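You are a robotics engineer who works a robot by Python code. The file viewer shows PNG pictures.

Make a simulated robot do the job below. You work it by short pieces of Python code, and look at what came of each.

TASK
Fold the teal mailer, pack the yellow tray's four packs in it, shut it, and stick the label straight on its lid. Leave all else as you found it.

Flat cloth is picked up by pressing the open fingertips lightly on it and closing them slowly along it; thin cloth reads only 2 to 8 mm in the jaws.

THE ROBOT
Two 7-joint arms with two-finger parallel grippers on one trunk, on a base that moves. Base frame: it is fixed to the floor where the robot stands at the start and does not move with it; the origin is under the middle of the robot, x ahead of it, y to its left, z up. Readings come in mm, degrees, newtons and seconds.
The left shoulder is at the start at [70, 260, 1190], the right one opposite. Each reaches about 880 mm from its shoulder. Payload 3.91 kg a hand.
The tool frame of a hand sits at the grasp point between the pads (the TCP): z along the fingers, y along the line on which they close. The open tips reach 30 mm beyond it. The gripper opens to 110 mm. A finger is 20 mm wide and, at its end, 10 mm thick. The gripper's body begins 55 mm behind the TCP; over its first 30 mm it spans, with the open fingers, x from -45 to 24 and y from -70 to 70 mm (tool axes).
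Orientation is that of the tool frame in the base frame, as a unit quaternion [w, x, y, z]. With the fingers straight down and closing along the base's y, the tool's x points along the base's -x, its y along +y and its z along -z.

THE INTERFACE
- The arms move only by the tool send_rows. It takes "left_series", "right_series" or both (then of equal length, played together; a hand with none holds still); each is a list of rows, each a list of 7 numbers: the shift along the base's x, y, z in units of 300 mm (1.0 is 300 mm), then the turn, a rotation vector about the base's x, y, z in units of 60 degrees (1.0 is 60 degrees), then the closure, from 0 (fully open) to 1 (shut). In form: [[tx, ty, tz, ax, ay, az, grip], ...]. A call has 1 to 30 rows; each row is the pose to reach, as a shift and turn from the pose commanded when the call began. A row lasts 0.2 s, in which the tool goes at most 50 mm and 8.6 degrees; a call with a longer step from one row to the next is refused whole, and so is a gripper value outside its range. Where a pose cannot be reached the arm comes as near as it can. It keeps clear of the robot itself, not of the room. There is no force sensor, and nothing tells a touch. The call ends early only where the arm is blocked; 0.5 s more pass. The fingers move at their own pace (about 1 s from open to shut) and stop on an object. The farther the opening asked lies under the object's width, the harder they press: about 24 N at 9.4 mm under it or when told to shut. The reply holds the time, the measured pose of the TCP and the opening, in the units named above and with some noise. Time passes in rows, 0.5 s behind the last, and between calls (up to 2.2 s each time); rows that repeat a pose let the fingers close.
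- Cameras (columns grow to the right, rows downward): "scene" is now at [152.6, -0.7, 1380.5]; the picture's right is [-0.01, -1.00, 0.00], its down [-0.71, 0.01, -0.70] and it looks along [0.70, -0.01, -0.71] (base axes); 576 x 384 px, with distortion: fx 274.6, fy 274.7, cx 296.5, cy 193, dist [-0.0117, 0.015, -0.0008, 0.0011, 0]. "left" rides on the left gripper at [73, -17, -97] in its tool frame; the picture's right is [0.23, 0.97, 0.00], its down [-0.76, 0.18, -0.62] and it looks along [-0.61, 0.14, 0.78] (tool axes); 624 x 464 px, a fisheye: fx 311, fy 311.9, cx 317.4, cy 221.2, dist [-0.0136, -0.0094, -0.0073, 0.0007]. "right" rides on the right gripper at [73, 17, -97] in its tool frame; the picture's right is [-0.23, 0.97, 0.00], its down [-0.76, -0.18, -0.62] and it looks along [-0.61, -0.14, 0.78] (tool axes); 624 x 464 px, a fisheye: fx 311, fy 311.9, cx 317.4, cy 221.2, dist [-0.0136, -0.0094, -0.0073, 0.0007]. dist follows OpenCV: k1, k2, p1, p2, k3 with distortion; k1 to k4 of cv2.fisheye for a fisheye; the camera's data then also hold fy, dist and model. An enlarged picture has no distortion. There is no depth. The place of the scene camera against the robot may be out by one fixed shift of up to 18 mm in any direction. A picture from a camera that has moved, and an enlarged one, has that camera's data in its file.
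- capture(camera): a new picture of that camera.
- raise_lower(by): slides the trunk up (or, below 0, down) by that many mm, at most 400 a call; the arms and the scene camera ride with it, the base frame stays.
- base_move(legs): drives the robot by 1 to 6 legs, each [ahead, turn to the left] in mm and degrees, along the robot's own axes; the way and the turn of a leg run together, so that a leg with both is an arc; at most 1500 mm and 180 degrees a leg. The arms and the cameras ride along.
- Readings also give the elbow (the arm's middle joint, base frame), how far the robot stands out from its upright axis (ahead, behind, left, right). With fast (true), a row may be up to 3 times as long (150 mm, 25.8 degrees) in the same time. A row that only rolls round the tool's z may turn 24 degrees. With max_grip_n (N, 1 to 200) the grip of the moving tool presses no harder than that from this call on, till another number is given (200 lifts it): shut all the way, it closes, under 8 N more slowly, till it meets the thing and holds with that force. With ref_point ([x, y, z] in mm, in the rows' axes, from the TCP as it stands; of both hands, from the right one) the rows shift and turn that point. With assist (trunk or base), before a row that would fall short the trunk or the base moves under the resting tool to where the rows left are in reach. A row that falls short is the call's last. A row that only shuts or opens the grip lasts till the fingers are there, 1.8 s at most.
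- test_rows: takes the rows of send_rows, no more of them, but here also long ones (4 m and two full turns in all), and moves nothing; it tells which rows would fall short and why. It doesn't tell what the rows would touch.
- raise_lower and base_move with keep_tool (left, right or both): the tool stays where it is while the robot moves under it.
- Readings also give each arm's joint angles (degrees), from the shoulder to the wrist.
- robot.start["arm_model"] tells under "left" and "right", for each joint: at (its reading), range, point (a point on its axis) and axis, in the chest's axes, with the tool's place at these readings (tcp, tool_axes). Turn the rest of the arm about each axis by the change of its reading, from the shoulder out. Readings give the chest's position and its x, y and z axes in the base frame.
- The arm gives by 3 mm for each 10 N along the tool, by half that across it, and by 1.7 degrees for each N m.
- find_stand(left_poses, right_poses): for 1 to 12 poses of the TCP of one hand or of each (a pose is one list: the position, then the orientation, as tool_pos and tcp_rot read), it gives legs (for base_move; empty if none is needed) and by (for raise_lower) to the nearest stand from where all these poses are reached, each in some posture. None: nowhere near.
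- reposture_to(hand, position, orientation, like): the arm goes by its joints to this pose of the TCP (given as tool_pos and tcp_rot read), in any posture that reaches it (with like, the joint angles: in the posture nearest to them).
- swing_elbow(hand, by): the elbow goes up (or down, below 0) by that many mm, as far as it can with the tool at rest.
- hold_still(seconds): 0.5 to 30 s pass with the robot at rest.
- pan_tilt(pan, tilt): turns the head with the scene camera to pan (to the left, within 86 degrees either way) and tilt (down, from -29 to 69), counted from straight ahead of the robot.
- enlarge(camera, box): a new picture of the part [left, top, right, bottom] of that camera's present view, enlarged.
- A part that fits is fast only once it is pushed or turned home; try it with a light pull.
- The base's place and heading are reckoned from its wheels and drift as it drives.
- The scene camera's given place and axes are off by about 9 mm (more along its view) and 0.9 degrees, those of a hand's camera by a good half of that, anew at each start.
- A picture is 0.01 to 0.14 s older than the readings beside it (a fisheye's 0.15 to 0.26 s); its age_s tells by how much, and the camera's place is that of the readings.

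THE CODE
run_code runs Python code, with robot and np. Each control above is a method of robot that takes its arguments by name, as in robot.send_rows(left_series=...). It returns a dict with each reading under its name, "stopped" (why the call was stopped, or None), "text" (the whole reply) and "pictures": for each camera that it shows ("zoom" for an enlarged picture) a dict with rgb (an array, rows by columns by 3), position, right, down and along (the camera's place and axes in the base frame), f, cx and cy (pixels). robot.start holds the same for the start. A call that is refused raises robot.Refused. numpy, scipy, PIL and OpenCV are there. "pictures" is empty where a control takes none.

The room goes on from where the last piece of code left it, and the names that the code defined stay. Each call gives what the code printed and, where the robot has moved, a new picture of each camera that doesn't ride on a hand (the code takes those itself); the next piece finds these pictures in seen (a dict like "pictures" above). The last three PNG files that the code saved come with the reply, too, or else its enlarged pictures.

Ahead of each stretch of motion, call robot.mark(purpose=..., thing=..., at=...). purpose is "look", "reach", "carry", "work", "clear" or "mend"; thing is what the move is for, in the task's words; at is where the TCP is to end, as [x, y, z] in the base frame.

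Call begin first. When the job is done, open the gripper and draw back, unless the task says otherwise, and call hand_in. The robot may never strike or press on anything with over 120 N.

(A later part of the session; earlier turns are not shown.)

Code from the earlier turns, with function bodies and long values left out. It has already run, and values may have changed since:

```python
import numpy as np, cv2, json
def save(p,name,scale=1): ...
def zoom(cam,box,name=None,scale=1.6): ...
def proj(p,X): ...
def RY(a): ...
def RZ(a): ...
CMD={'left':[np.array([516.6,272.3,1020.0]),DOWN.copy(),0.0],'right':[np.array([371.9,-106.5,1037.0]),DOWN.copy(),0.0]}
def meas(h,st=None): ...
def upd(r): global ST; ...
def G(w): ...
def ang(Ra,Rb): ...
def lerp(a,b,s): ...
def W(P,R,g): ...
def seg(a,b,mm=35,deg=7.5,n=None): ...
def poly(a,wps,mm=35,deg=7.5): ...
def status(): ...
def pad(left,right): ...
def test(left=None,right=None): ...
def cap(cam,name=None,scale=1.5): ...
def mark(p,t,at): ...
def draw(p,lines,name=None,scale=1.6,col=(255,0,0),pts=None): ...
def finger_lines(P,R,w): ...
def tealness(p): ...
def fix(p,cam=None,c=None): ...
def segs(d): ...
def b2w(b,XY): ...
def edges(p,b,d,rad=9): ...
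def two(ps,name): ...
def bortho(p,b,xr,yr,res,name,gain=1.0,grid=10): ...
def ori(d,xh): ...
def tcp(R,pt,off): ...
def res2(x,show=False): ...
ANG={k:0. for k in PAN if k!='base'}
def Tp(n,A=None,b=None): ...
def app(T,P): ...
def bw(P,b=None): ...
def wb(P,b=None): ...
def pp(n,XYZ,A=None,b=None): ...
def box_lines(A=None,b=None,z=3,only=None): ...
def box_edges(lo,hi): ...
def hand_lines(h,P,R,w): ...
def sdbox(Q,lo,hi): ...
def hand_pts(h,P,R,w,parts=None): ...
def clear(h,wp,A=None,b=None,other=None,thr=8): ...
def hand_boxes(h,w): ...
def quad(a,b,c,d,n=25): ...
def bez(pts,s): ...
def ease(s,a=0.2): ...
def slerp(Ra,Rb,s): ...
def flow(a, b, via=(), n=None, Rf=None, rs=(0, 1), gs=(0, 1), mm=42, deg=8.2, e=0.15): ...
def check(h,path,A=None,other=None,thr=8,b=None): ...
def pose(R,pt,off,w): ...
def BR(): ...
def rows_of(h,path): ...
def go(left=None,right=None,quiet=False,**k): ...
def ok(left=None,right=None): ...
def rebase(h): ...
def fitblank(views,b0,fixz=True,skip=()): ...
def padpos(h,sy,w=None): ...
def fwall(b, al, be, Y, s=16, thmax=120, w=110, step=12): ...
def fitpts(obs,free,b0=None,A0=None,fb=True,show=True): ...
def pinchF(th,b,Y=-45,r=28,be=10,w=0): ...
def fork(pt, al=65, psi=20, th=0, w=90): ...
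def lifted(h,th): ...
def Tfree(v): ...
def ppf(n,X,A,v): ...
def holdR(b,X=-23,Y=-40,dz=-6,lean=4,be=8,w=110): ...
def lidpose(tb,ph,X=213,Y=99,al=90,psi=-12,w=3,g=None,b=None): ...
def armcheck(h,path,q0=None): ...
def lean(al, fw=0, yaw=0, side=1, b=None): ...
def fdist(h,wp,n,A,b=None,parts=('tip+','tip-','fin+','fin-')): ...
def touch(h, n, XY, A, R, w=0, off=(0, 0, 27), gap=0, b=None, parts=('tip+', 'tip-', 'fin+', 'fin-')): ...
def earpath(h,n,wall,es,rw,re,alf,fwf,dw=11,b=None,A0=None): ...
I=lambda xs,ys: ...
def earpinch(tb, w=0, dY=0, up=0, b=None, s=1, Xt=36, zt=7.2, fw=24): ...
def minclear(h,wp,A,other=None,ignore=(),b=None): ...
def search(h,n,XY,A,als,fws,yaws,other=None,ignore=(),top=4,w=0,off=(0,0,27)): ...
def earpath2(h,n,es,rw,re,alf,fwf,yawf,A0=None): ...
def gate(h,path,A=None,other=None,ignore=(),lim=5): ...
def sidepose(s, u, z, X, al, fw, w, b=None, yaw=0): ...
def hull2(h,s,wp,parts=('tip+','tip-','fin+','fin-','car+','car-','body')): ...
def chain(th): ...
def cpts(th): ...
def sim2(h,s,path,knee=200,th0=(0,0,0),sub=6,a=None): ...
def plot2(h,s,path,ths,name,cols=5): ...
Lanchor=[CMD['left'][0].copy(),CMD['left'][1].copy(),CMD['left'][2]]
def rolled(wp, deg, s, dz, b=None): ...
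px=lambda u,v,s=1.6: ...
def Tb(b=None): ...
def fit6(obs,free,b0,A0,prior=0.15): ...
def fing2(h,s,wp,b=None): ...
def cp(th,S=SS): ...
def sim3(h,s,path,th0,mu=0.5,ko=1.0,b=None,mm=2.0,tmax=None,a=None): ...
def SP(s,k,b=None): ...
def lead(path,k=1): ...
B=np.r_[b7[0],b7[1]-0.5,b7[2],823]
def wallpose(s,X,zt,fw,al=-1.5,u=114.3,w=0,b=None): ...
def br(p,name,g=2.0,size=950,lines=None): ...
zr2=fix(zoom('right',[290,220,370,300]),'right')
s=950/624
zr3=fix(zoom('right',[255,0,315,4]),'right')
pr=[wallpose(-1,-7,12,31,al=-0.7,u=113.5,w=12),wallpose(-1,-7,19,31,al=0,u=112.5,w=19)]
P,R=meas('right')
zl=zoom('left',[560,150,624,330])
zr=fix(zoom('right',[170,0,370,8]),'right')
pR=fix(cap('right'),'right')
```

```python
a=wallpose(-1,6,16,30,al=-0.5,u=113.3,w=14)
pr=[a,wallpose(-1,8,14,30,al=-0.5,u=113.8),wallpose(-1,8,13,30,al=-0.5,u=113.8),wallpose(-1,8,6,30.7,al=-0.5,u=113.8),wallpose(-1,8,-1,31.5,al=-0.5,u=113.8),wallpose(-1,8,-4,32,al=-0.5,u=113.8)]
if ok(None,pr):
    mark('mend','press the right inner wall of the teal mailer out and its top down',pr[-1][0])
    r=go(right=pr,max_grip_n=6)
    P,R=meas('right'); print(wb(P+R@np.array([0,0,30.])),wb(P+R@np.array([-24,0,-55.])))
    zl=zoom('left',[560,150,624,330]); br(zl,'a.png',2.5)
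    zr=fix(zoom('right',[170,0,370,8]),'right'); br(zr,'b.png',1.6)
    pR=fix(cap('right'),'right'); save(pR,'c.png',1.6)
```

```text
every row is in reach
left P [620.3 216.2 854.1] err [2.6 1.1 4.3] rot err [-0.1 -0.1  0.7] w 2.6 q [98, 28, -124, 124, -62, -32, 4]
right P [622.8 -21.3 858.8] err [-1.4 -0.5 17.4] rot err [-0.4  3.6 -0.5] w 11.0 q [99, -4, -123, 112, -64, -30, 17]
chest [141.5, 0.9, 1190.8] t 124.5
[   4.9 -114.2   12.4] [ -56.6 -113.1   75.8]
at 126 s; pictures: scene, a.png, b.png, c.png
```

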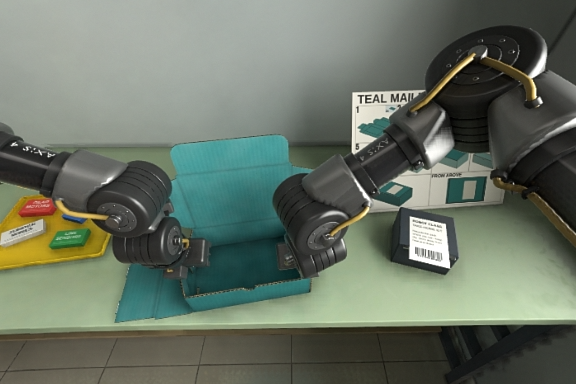

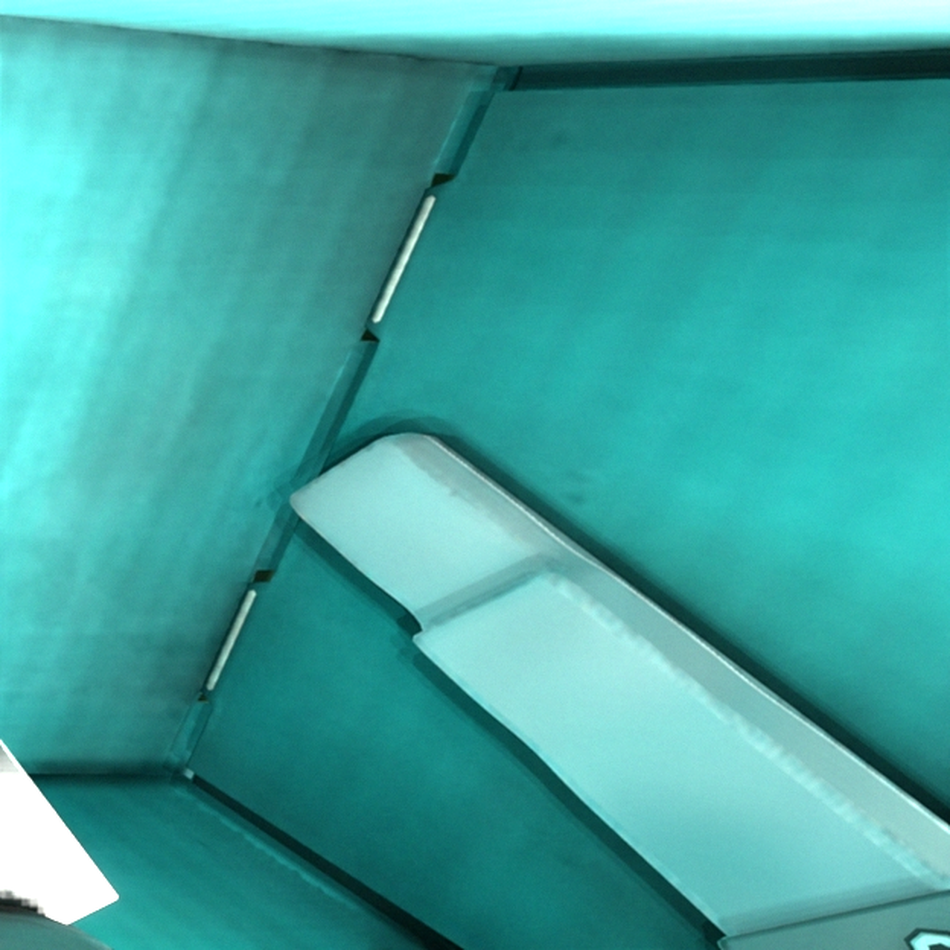

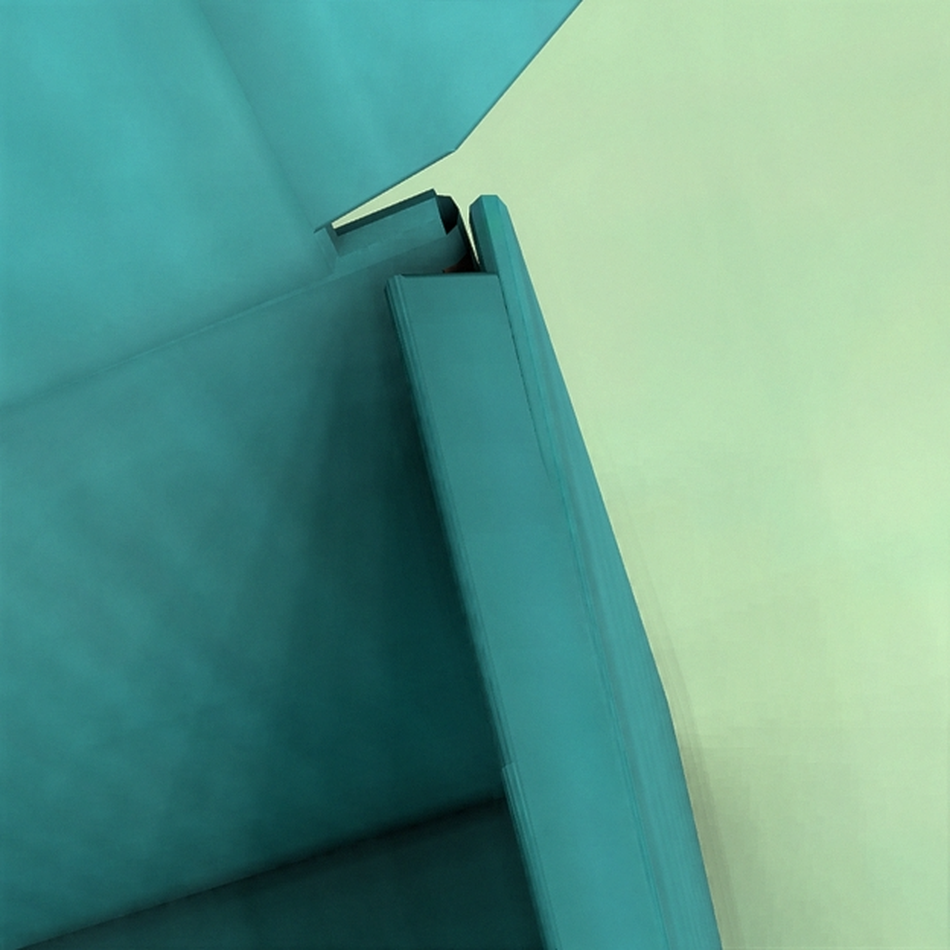

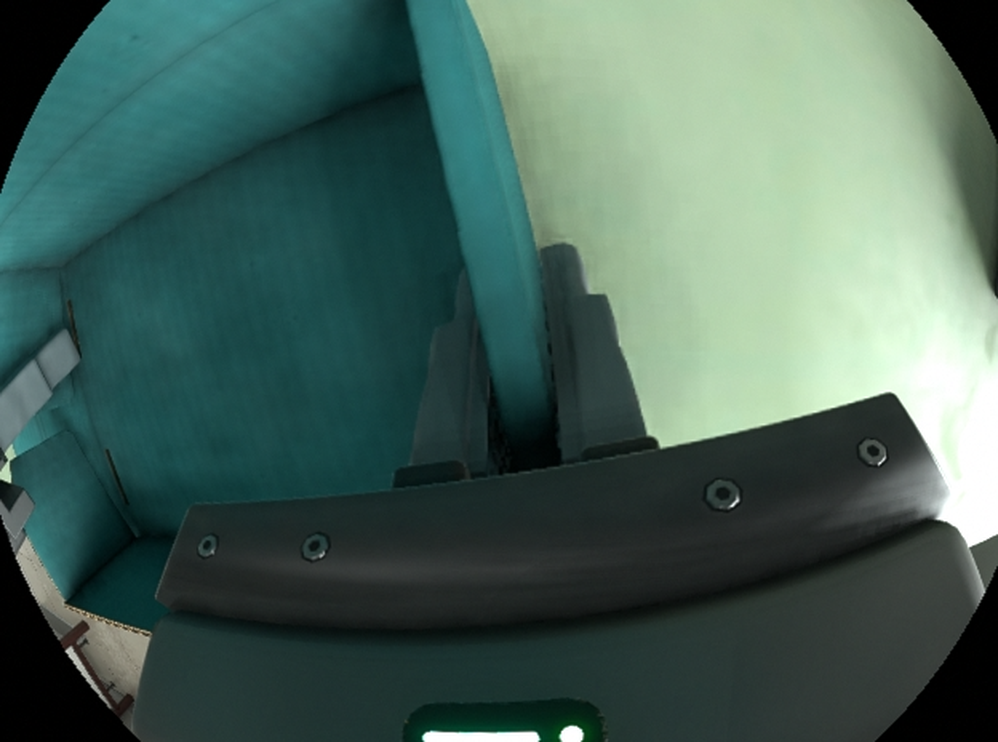

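```python
pr=[wallpose(-1,8,-4,32,al=-0.7,u=114.6)]
mark('work','press the right inner wall of the teal mailer out against the ears',pr[-1][0])
r=go(right=pr,max_grip_n=200)
P,R=meas('right'); print(wb(P+R@np.array([0,0,30.])),wb(P+R@np.array([-24,0,-55.])))
zl=zoom('left',[560,150,624,330]); br(zl,'a.png',2.5)
zr=fix(zoom('right',[170,0,370,8]),'right'); br(zr,'b.png',1.6)
```

```text
left P [619.8 216.3 854.1] err [2.1 1.2 4.3] rot err [-0.1 -0.1  0.8] w 2.6 q [98, 28, -124, 124, -62, -32, 4]
right P [622.6 -21.8 858.5] err [-1.7 -0.3 17.1] rot err [-0.2  3.8 -0.6] w 9.0 q [99, -4, -123, 112, -64, -30, 17]
chest [141.4, 0.7, 1190.5] t 126.8
[   4.5 -114.7   12.1] [ -56.7 -113.4   75.7]
at 127 s; pictures: scene, a.png, b.png
```

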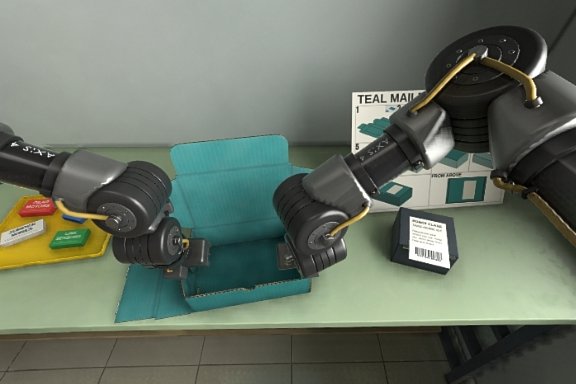

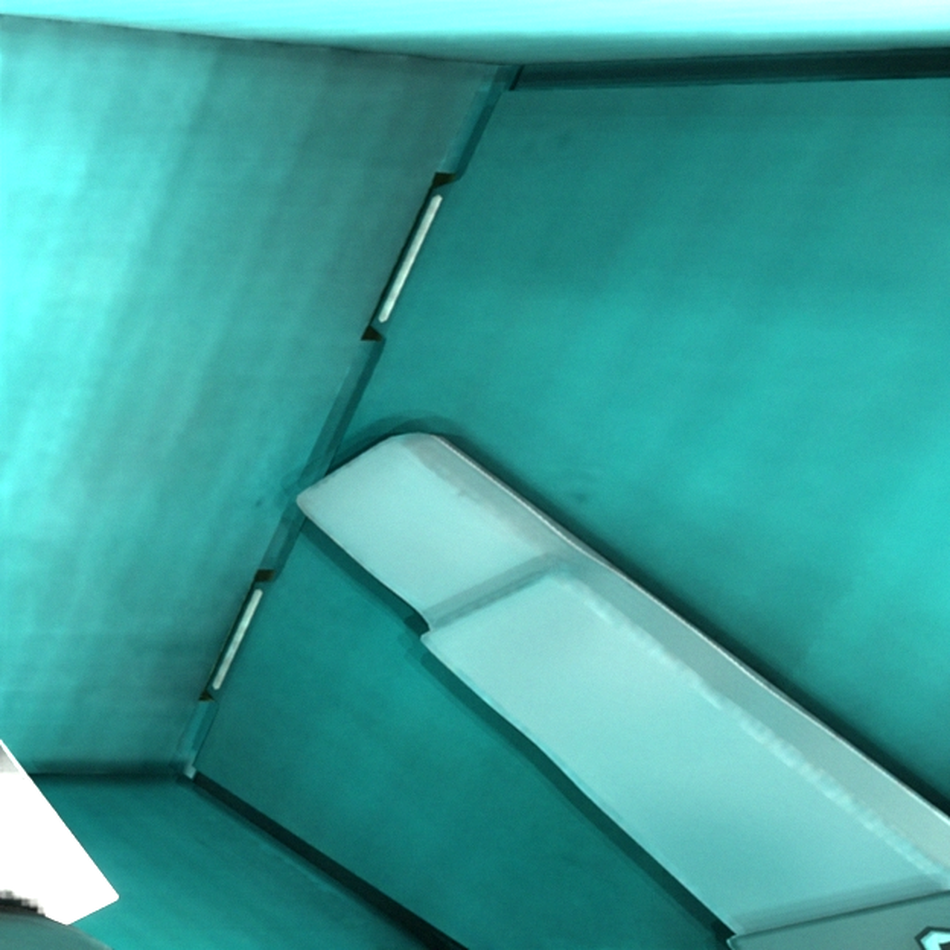

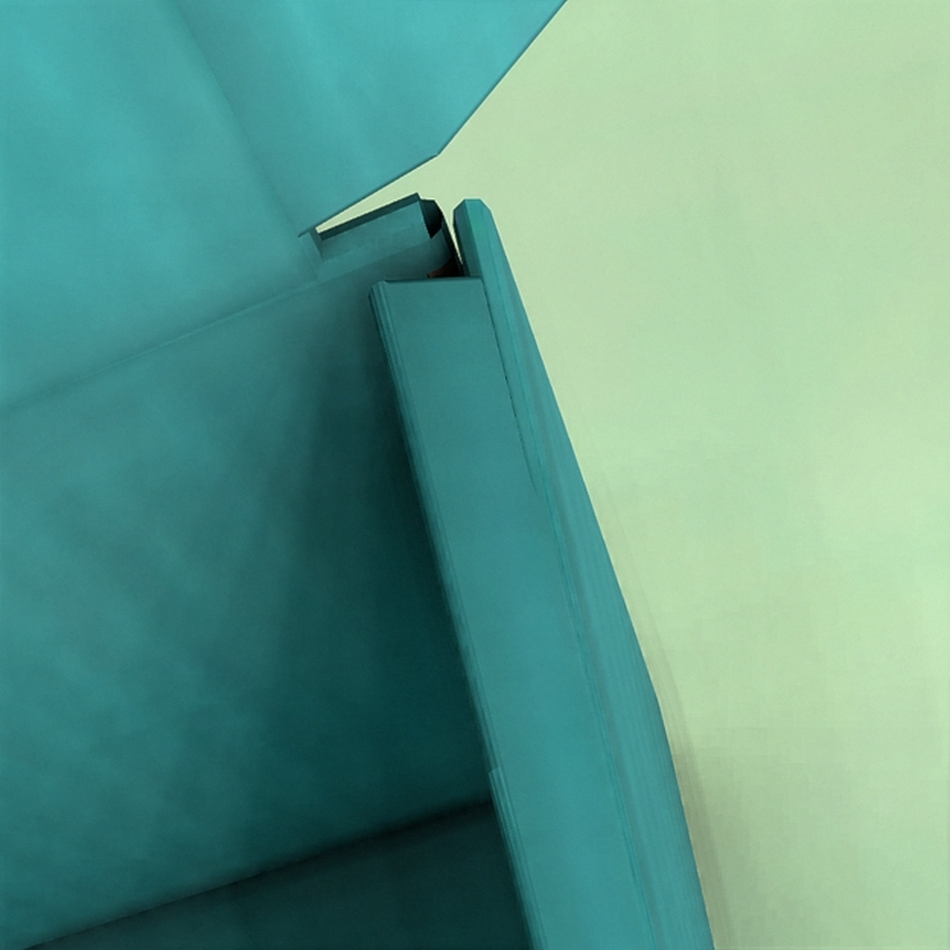

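```python
pr=[wallpose(-1,8,9,30,al=-0.3,u=114.2),wallpose(-1,7,14,30,al=0,u=113.5,w=12),wallpose(-1,7,19,30,al=0,u=112.0,w=20)]
mark('work','check that the right wall of the teal mailer holds',pr[-1][0])
r=go(right=pr)
P,R=meas('right'); print(wb(P+R@np.array([0,0,30.])))
zl=zoom('left',[560,150,624,330]); br(zl,'a.png',2.5)
zr=fix(zoom('right',[170,0,370,8]),'right'); br(zr,'b.png',1.6)
pR=fix(cap('right'),'right'); save(pR,'c.png',1.6)
```

```text
left P [619.9 216.4 854.1] err [2.2 1.3 4.3] rot err [-0.2 -0.1  0.7] w 2.6 q [98, 28, -124, 125, -62, -33, 4]
right P [623.2 -19.2 865.5] err [-0.7  0.1  0.5] rot err [ 0.3  0.  -0.2] w 20.5 q [100, -5, -123, 114, -65, -32, 19]
chest [142.0, 1.9, 1191.1] t 128.0
[   6.4 -111.8   19.5]
at 128 s; pictures: scene, a.png, b.png, c.png
```

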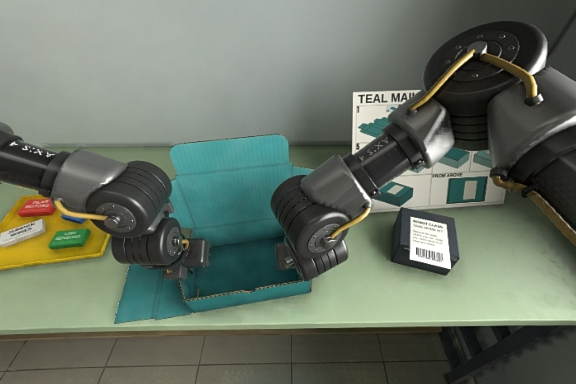

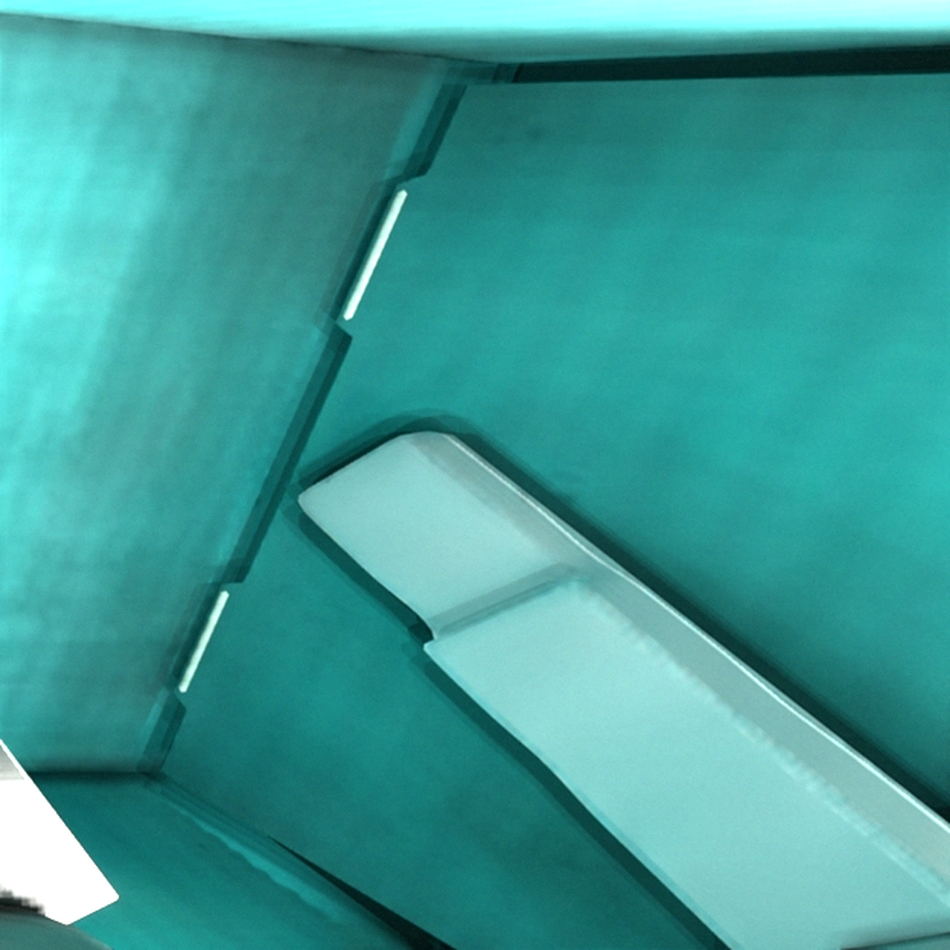

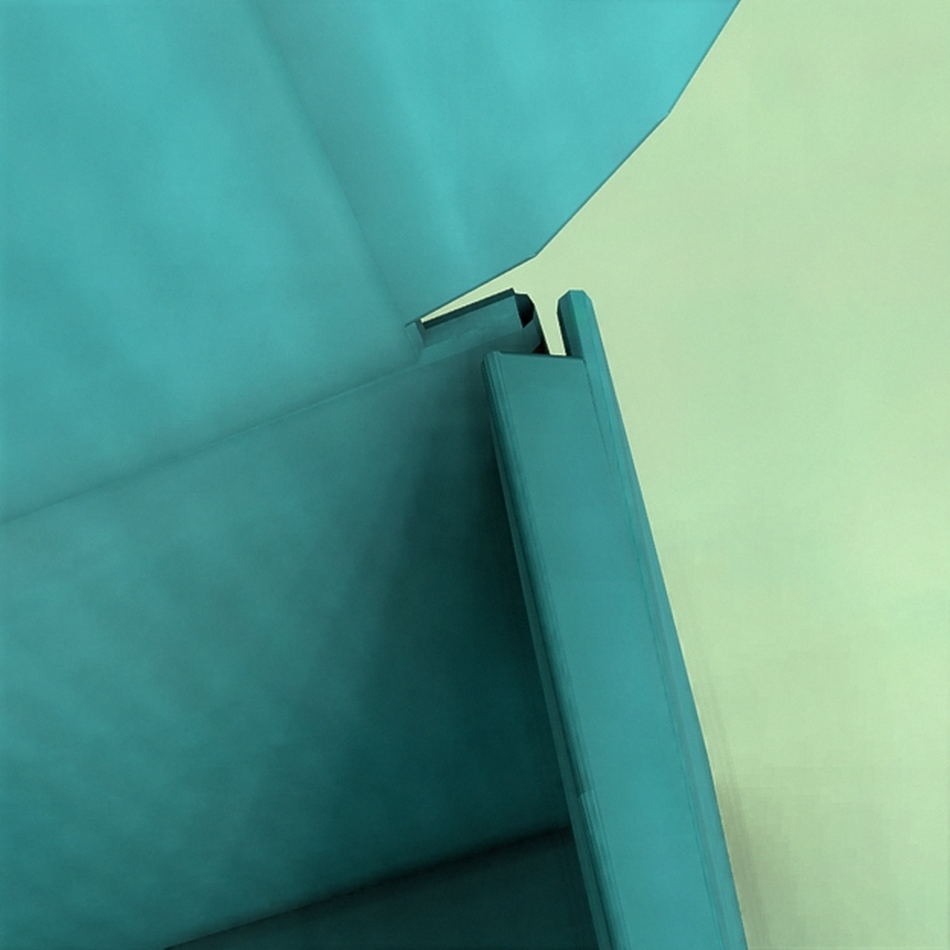

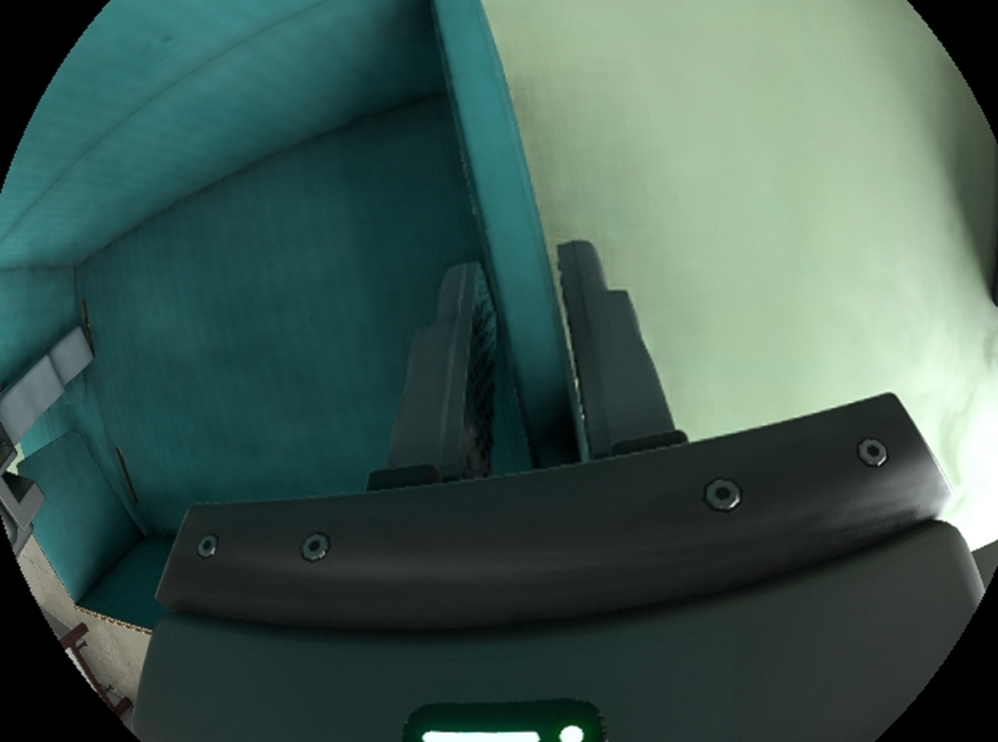

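```python
z2=fix(zoom('scene',[230,210,350,330]),'scene'); draw(z2,box_lines(),'a.png')
z1=fix(zoom('scene',[100,240,220,330]),'scene'); draw(z1,box_lines(),'b.png')
zl=fix(zoom('left',[600,290,624,464]),'left'); br(zl,'c.png',1.6)
```

```text
at 128 s; pictures: a.png, b.png, c.png
```

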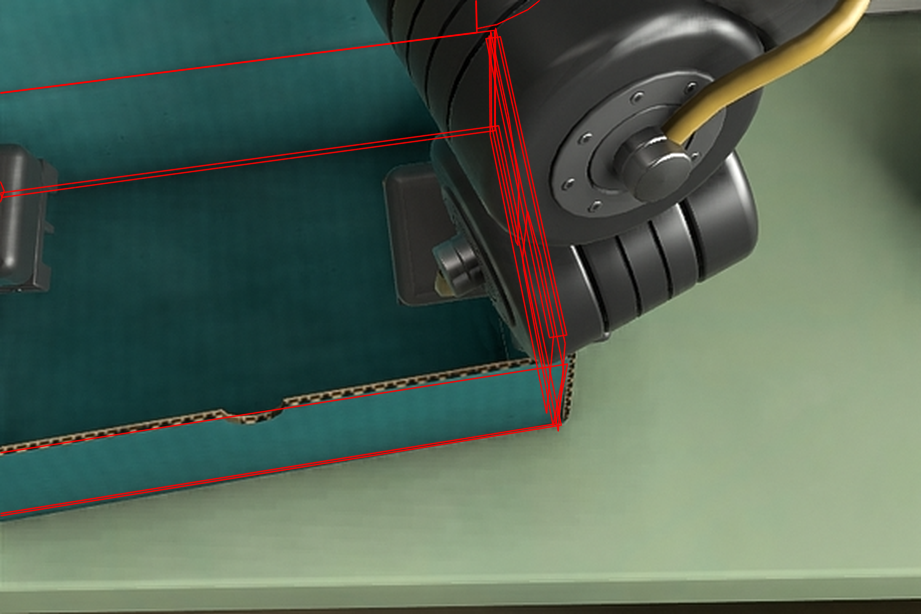

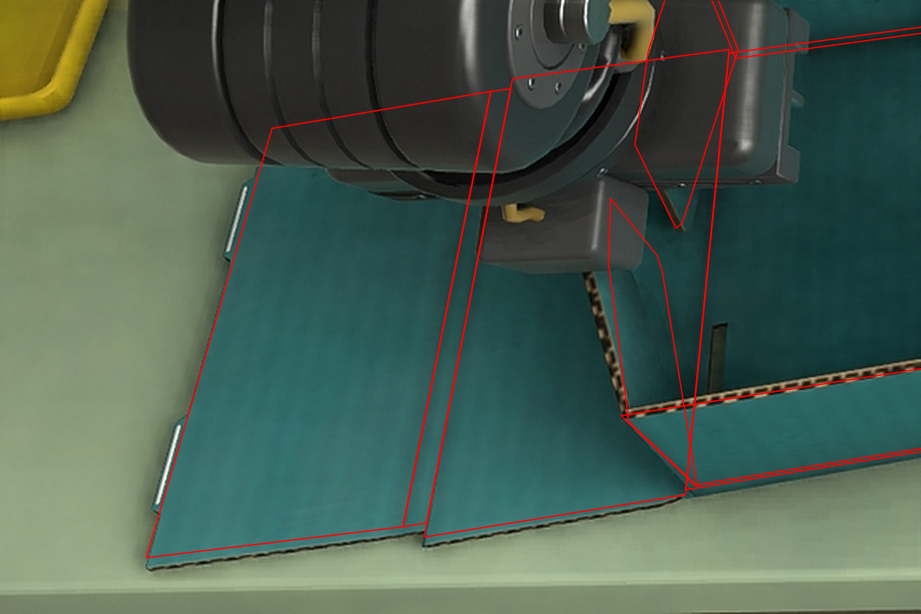

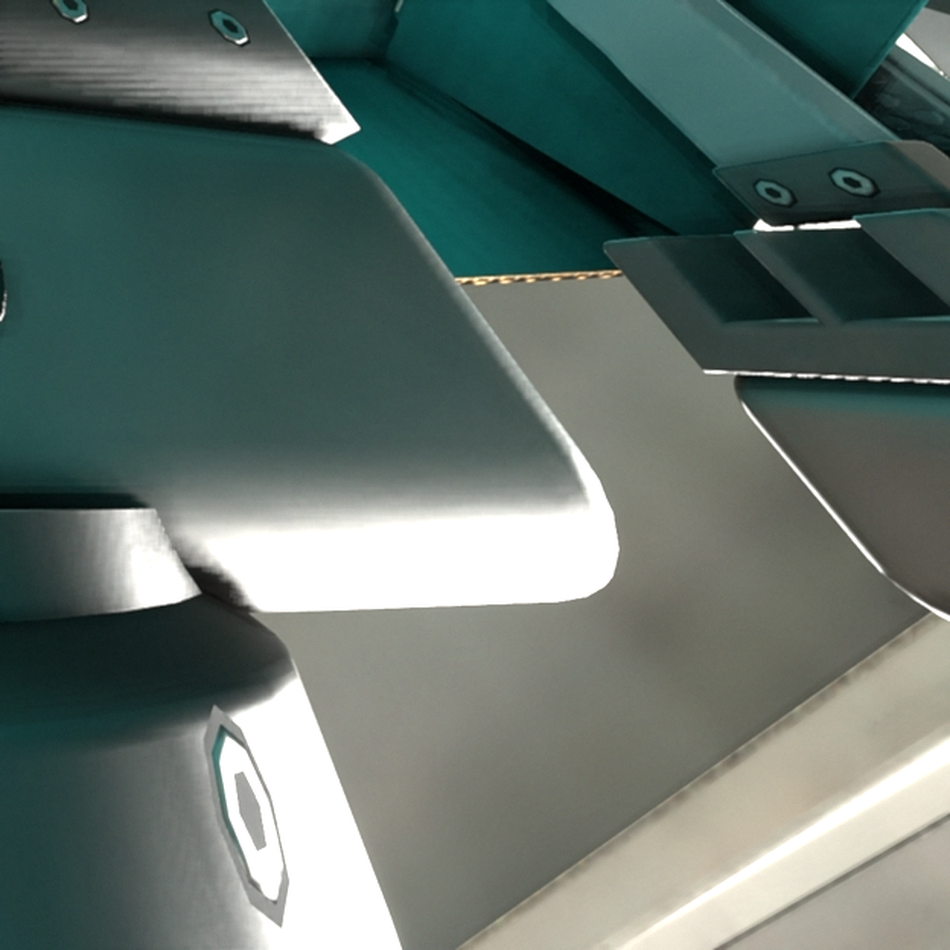

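```python
obs=[(z1,'inL',(-70,265,3),px(146,567)),(z1,'outL',(-77,189,3),px(423,545)),(z1,'front',(-146.3,115,1.5),px(623,416)),(z1,'front',(-75.5,115,0),px(692,496)),(z2,'outR',(-77,-117,0),px(569,421))]
b7,A7=fitpts(obs,['front'],B,ANG)
B=b7.copy(); ANG['front']=A7['front']
P,R=meas('right'); print(wb(P+R@np.array([0,0,30.])),wb(P+R@np.array([0,10.25,30.])),wb(P+R@np.array([0,-10.25,30.])))
a=wallpose(-1,28,20,30,al=-1.5,u=112.5,w=22); b_=wallpose(-1,46,18,30,al=-3,u=114,w=20); c=wallpose(-1,47,17.5,30,al=-3.5,u=116.2,w=0)
pr=poly(CMD['right'],[a,b_],mm=14)+[c]
check('right',pr,ANG,Lanchor,thr=12)
if ok(None,pr):
    mark('mend','press the right inner wall of the teal mailer out and its top down',pr[-1][0])
    r=go(right=pr,max_grip_n=9)
    P,R=meas('right'); print(wb(P+R@np.array([0,0,30.])),wb(P+R@np.array([-24,0,-55.])))
    zl=zoom('left',[560,150,624,330]); br(zl,'a.png',2.5)
    z1=fix(zoom('scene',[100,200,350,330]),'scene'); draw(z1,box_lines(),'b.png')
    pR=fix(cap('right'),'right'); draw(pR,box_lines(only=('topR','outR','front','base')),'c.png')
```

```text
b [616.5  93.4   9.3 823. ] {'front': 83.1} res [0.3 0.7 0.1 1.2 1.6]
[   3.4 -112.4   19.5] [   3.2 -122.6   19.5] [   3.6 -102.1   19.6]
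right near: {'tip-/inR': (-6.5, 4), 'fin+/outR': (-6.4, 4), 'fin+/topR': (-6.4, 4), 'fin-/inR': (-5.0, 4), 'body/topR': (-4.7, 3), 'body/inR': (-4.7, 3), 'body/outR': (-4.6, 4), 'tip+/outR': (-3.9, 4), 'fin+/beR': (-3.6, 4), 'fin-/topR': (-3.5, 4), 'body/feR': (-3.0, 3), 'tip-/beR': (-2.6, 4), 'tip+/beR': (-1.9, 4), 'fin-/beR': (-0.8, 4), 'tip-/outR': (-0.5, 4), 'fin+/inR': (-0.1, 4), 'fin-/outR': (1.1, 4), 'tip+/inR': (2.4, 4), 'car-/topR': (3.4, 4), 'car+/topR': (3.5, 4), 'car-/inR': (3.5, 4), 'car+/outR': (3.7, 4), 'car+/inR': (3.7, 4), 'cam/lid': (4.9, 4), 'cam/wingR': (5.0, 4), 'fin+/feR': (5.5, 0), 'car-/outR': (5.9, 4), 'tip+/feR': (6.1, 0), 'tip-/base': (9.3, 3), 'tip+/base': (9.6, 4), 'car+/feR': (9.7, 0), 'tip-/table': (12.0, 4)}
every row is in reach
left P [620.4 219.2 854.4] err [2.7 4.1 4.6] rot err [ 0.1 -0.3  1.2] w 2.9 q [98, 28, -124, 125, -63, -33, 5]
right P [665.  -15.1 866.4] err [-1.6 -0.9  3. ] rot err [-0.2  0.  -0.1] w 19.4 q [100, -5, -122, 104, -63, -27, 10]
chest [143.0, 0.7, 1190.7] t 129.9
[  45.2 -116.9   20.5] [ -17.9 -111.4   82. ]
at 130 s; pictures: scene, a.png, b.png, c.png
```

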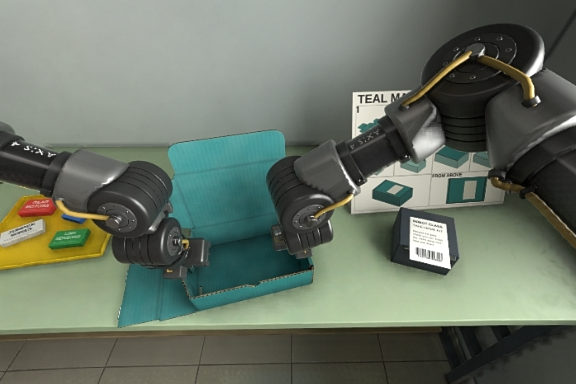

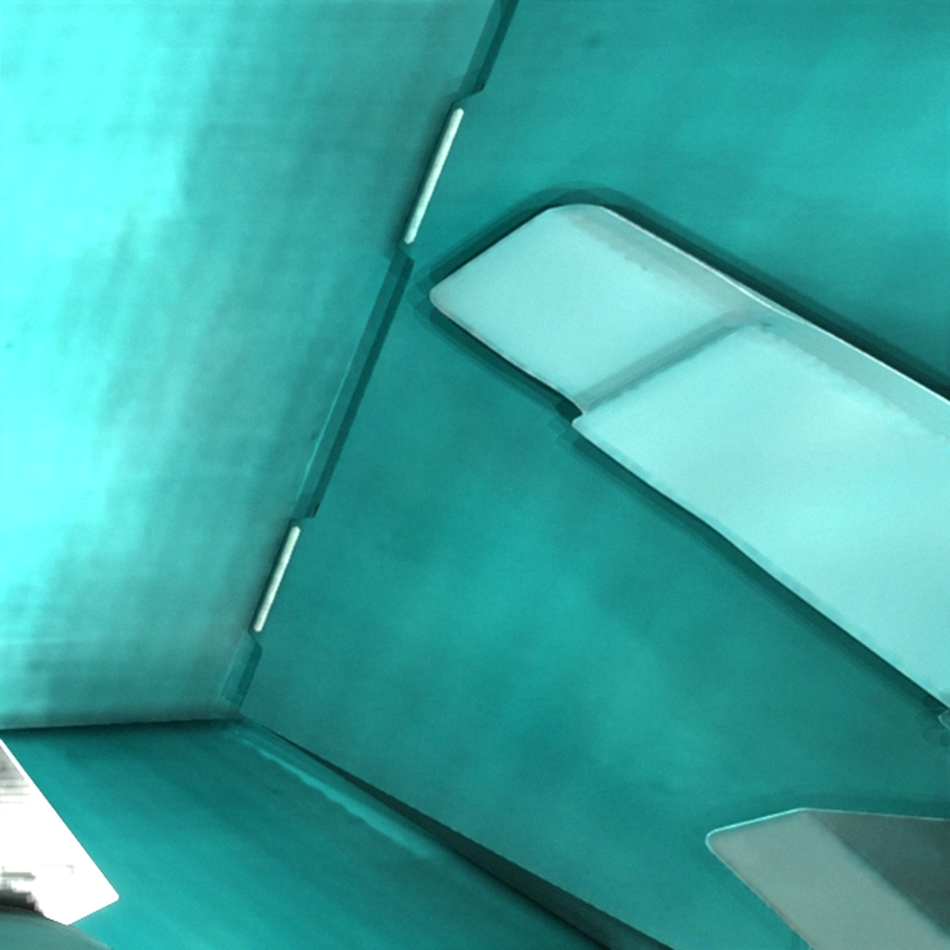

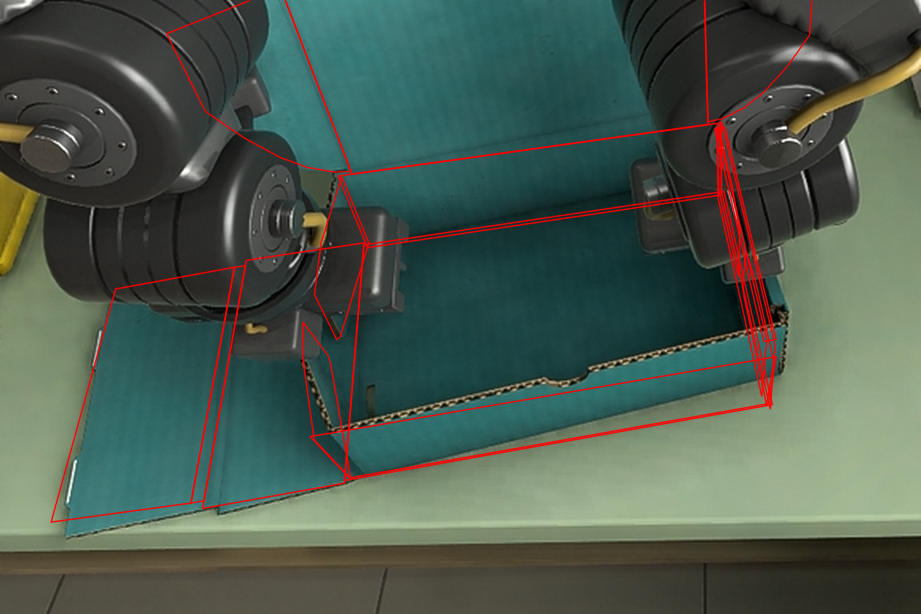

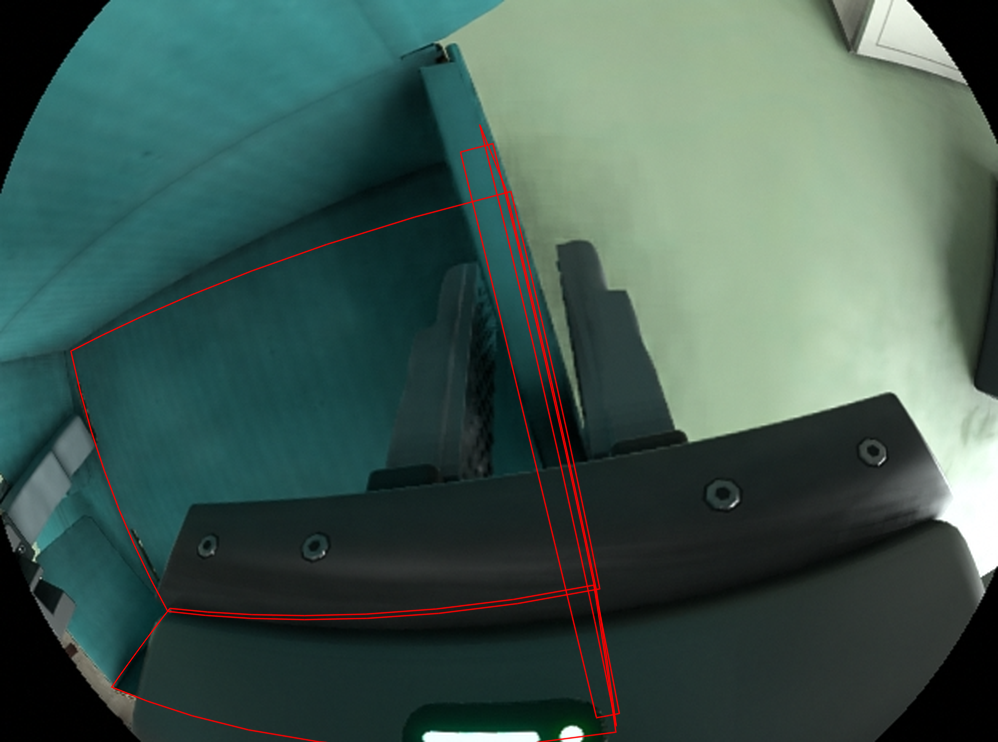

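```python
z2=fix(zoom('scene',[250,220,340,300]),'scene'); br(z2,'a.png',1.4,921)
zr=fix(zoom('right',[0,300,90,440]),'right')
P,R=meas('left')
Ls=[np.array([(x,-20,z) for x,z in((-24,-55),(-45,-55),(-45,-65),(-45,-75),(-45,-85),(-24,-85))])@R.T+P]+[np.array([(-24,-20,z),(-45,-20,z)])@R.T+P for z in(-65,-75)]+[np.array([(-24,-70,-55),(24,-70,-55),(24,70,-55),(-24,70,-55),(-24,-70,-55)])@R.T+P]
br(zr,'b.png',1.3,lines=Ls)
z1=fix(zoom('scene',[100,240,220,330]),'scene'); draw(z1,Ls,'c.png')
```

```text
at 130 s; pictures: a.png, b.png, c.png
```

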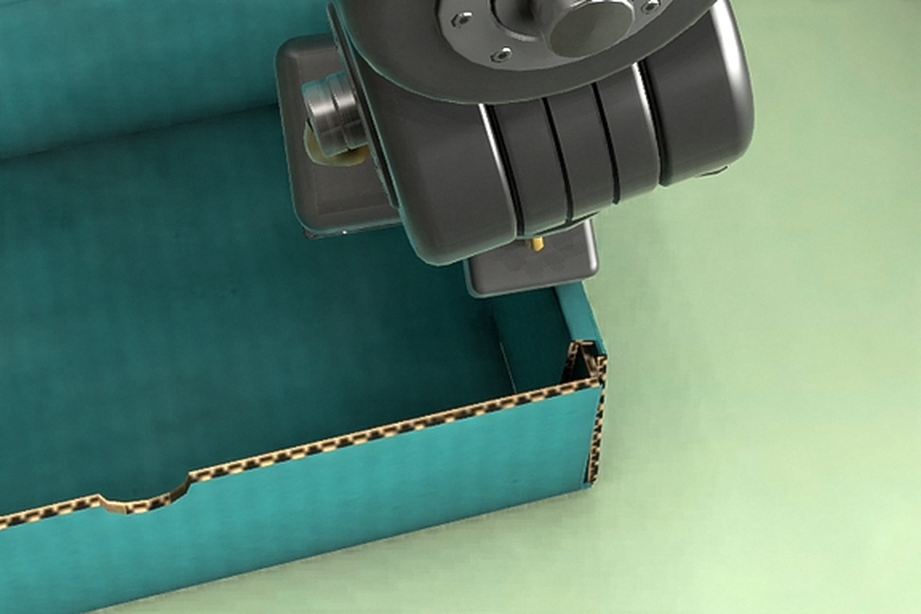

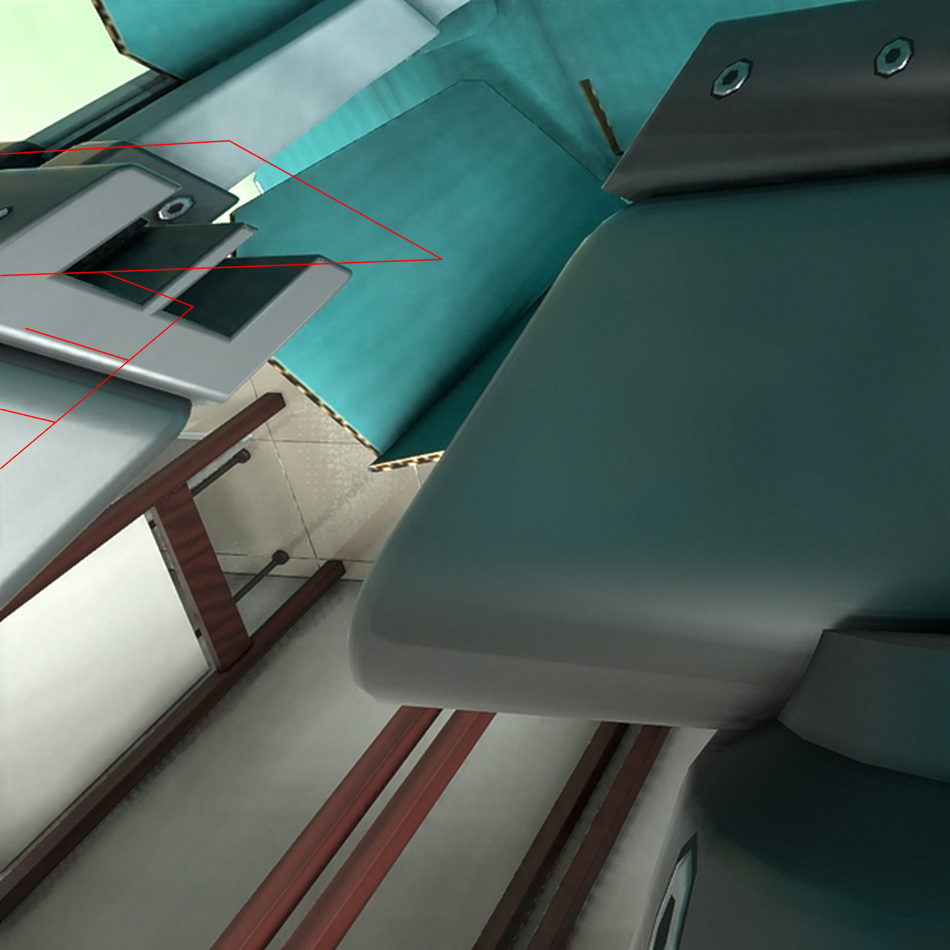

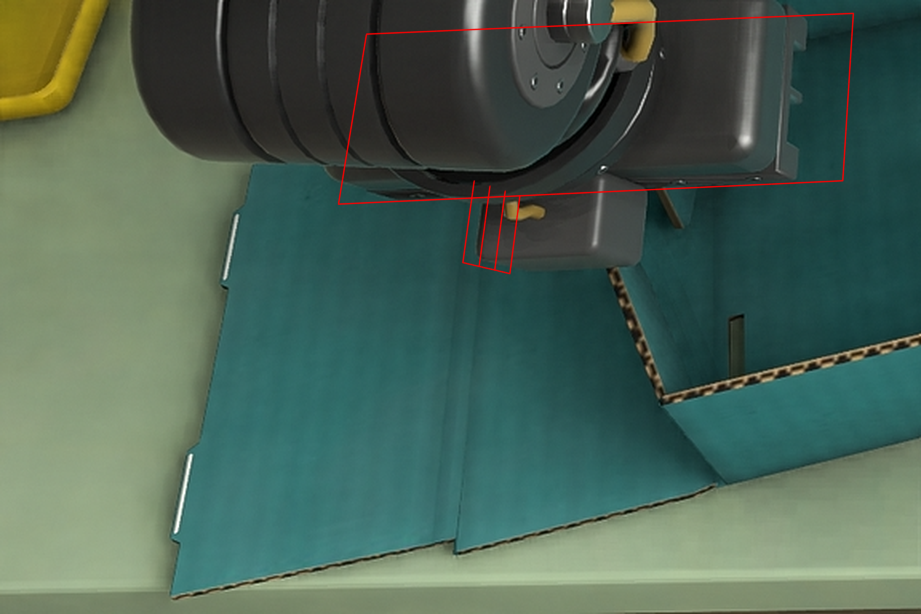

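```python
obs=[(z1,'inL',(-70,265,3),px(171,596)),(z1,'outL',(-77,189,3),px(454,551)),(z1,'front',(-146.3,115,1.5),px(665,402)),(z1,'front',(-75.5,115,0),px(724,484)),(z2,'outR',(-77,-117,0),px(596,485)),(z2,'front',(-146.3,-115,1.5),px(598,381)),(z2,'outR',(-77,-189,0),px(607,357))]
b7,A7=fit6(obs,['front','outR','outL'],B,ANG)
P,R=meas('right'); b4=b7[:4]
print(wb(P+R@np.array([0,0,30.]),b4),wb(P+R@np.array([0,9.7,30.]),b4),wb(P+R@np.array([0,-9.7,30.]),b4),wb(P+R@np.array([-45,0,-63.]),b4),wb(P+R@np.array([0,9.7,-35.]),b4))
P,R=meas('left'); print(wb(P+R@np.array([0,0,30.]),b4))
draw(pR,box_lines(A7,b7,only=('topR','outR','front','base','back')),'a.png'); draw(z2,box_lines(A7,b7,only=('topR','outR','front','inR')),'b.png')
```

```text
b [626.7  92.   13.6 823.    0.3  -1.5   2.6] {'front': 84.5, 'outR': 90.2, 'outL': -0.8} res [0.4 0.6 0.8 0.9 1.1 0.6 0. ]
corner z [5.2 1.2 4.  0. ]
[  26.7 -116.2   20.5] [  25.7 -125.8   21. ] [  27.8 -106.6   19.9] [ -57.9 -103.8   78.4] [  -6.3 -119.2   77.2]
[ 35.  122.8   6.6]
at 130 s; pictures: a.png, b.png
```

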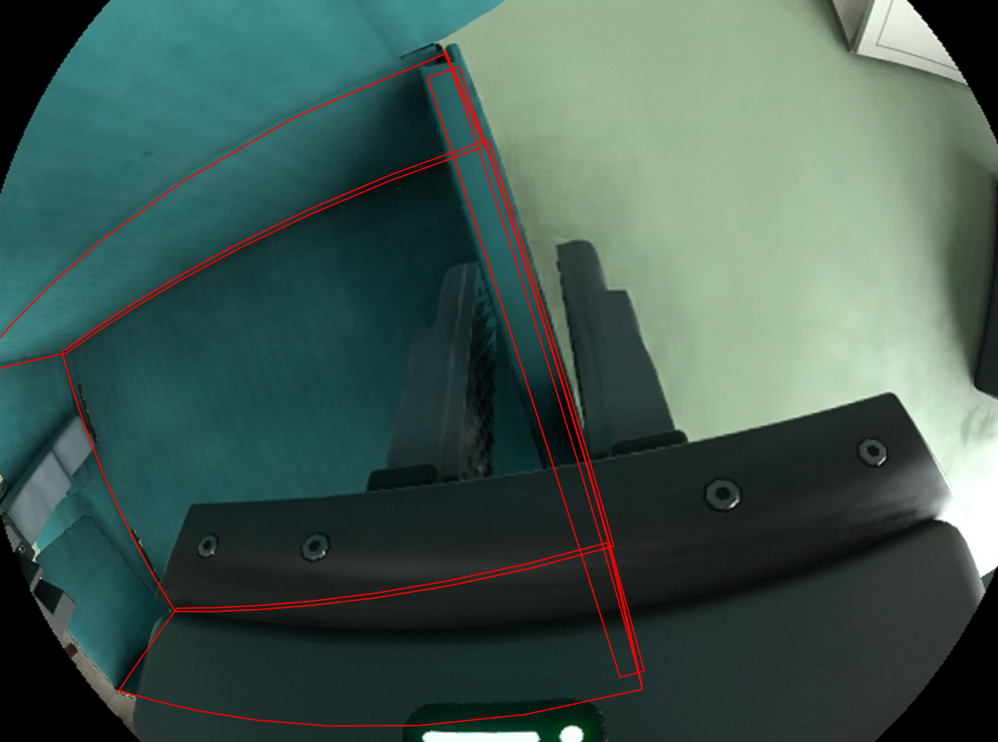

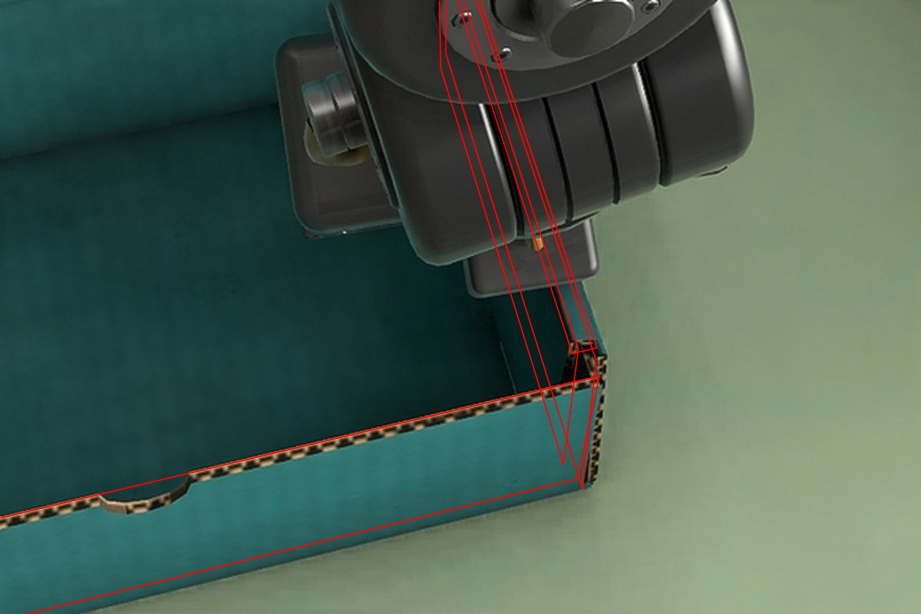

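```python
B=np.r_[b7[0],b7[1],13.4,823]; ANG['front']=85
pr=[wallpose(-1,27,20,30,al=-1.5,u=114.8),wallpose(-1,27,20,30,al=-1.2,u=114.8)]
mark('mend','press the right inner wall of the teal mailer out and its top down',wallpose(-1,27,6,31)[0])
r=go(right=pr,max_grip_n=200)
zl=zoom('left',[560,110,624,330]); br(zl,'a.png',2.5)
if r['right_width']<11:
    pr=[wallpose(-1,27,15,30.5,al=-1.2,u=114.8),wallpose(-1,27,9,31,al=-1.2,u=114.8),wallpose(-1,27,4,32,al=-1.2,u=114.8)]
    r=go(right=pr,max_grip_n=7)
    P,R=meas('right'); print(wb(P+R@np.array([0,0,30.])),wb(P+R@np.array([-24,0,-55.])),wb(P+R@np.array([-45,0,-63.])))
    zl=zoom('left',[560,110,624,330]); br(zl,'b.png',2.5)
z2=fix(zoom('scene',[270,230,330,290]),'scene'); br(z2,'c.png',1.4,921)
```

```text
left P [620.5 219.3 854.3] err [2.8 4.2 4.5] rot err [ 0.1 -0.4  1.2] w 2.9 q [98, 28, -124, 125, -63, -33, 5]
right P [664.6 -17.3 867.3] err [-0.2 -1.1  1.3] rot err [0.5 0.3 0.3] w 8.6 q [100, -1, -122, 107, -58, -29, 2]
chest [143.7, 2.2, 1191.1] t 130.7
left P [620.4 219.2 854.3] err [2.7 4.1 4.5] rot err [ 0.2 -0.4  1.2] w 2.9 q [98, 28, -124, 124, -63, -33, 5]
right P [664.2 -17.3 862.6] err [ 0.2 -0.8 13.2] rot err [-0.3  2.4 -0.1] w 9.8 q [99, -1, -122, 106, -58, -29, 1]
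chest [142.2, 0.9, 1191.3] t 131.6
[  26.  -115.6   16.5] [ -36.9 -114.    78.5] [ -59.1 -113.8   75.1]
at 132 s; pictures: scene, a.png, b.png, c.png
```

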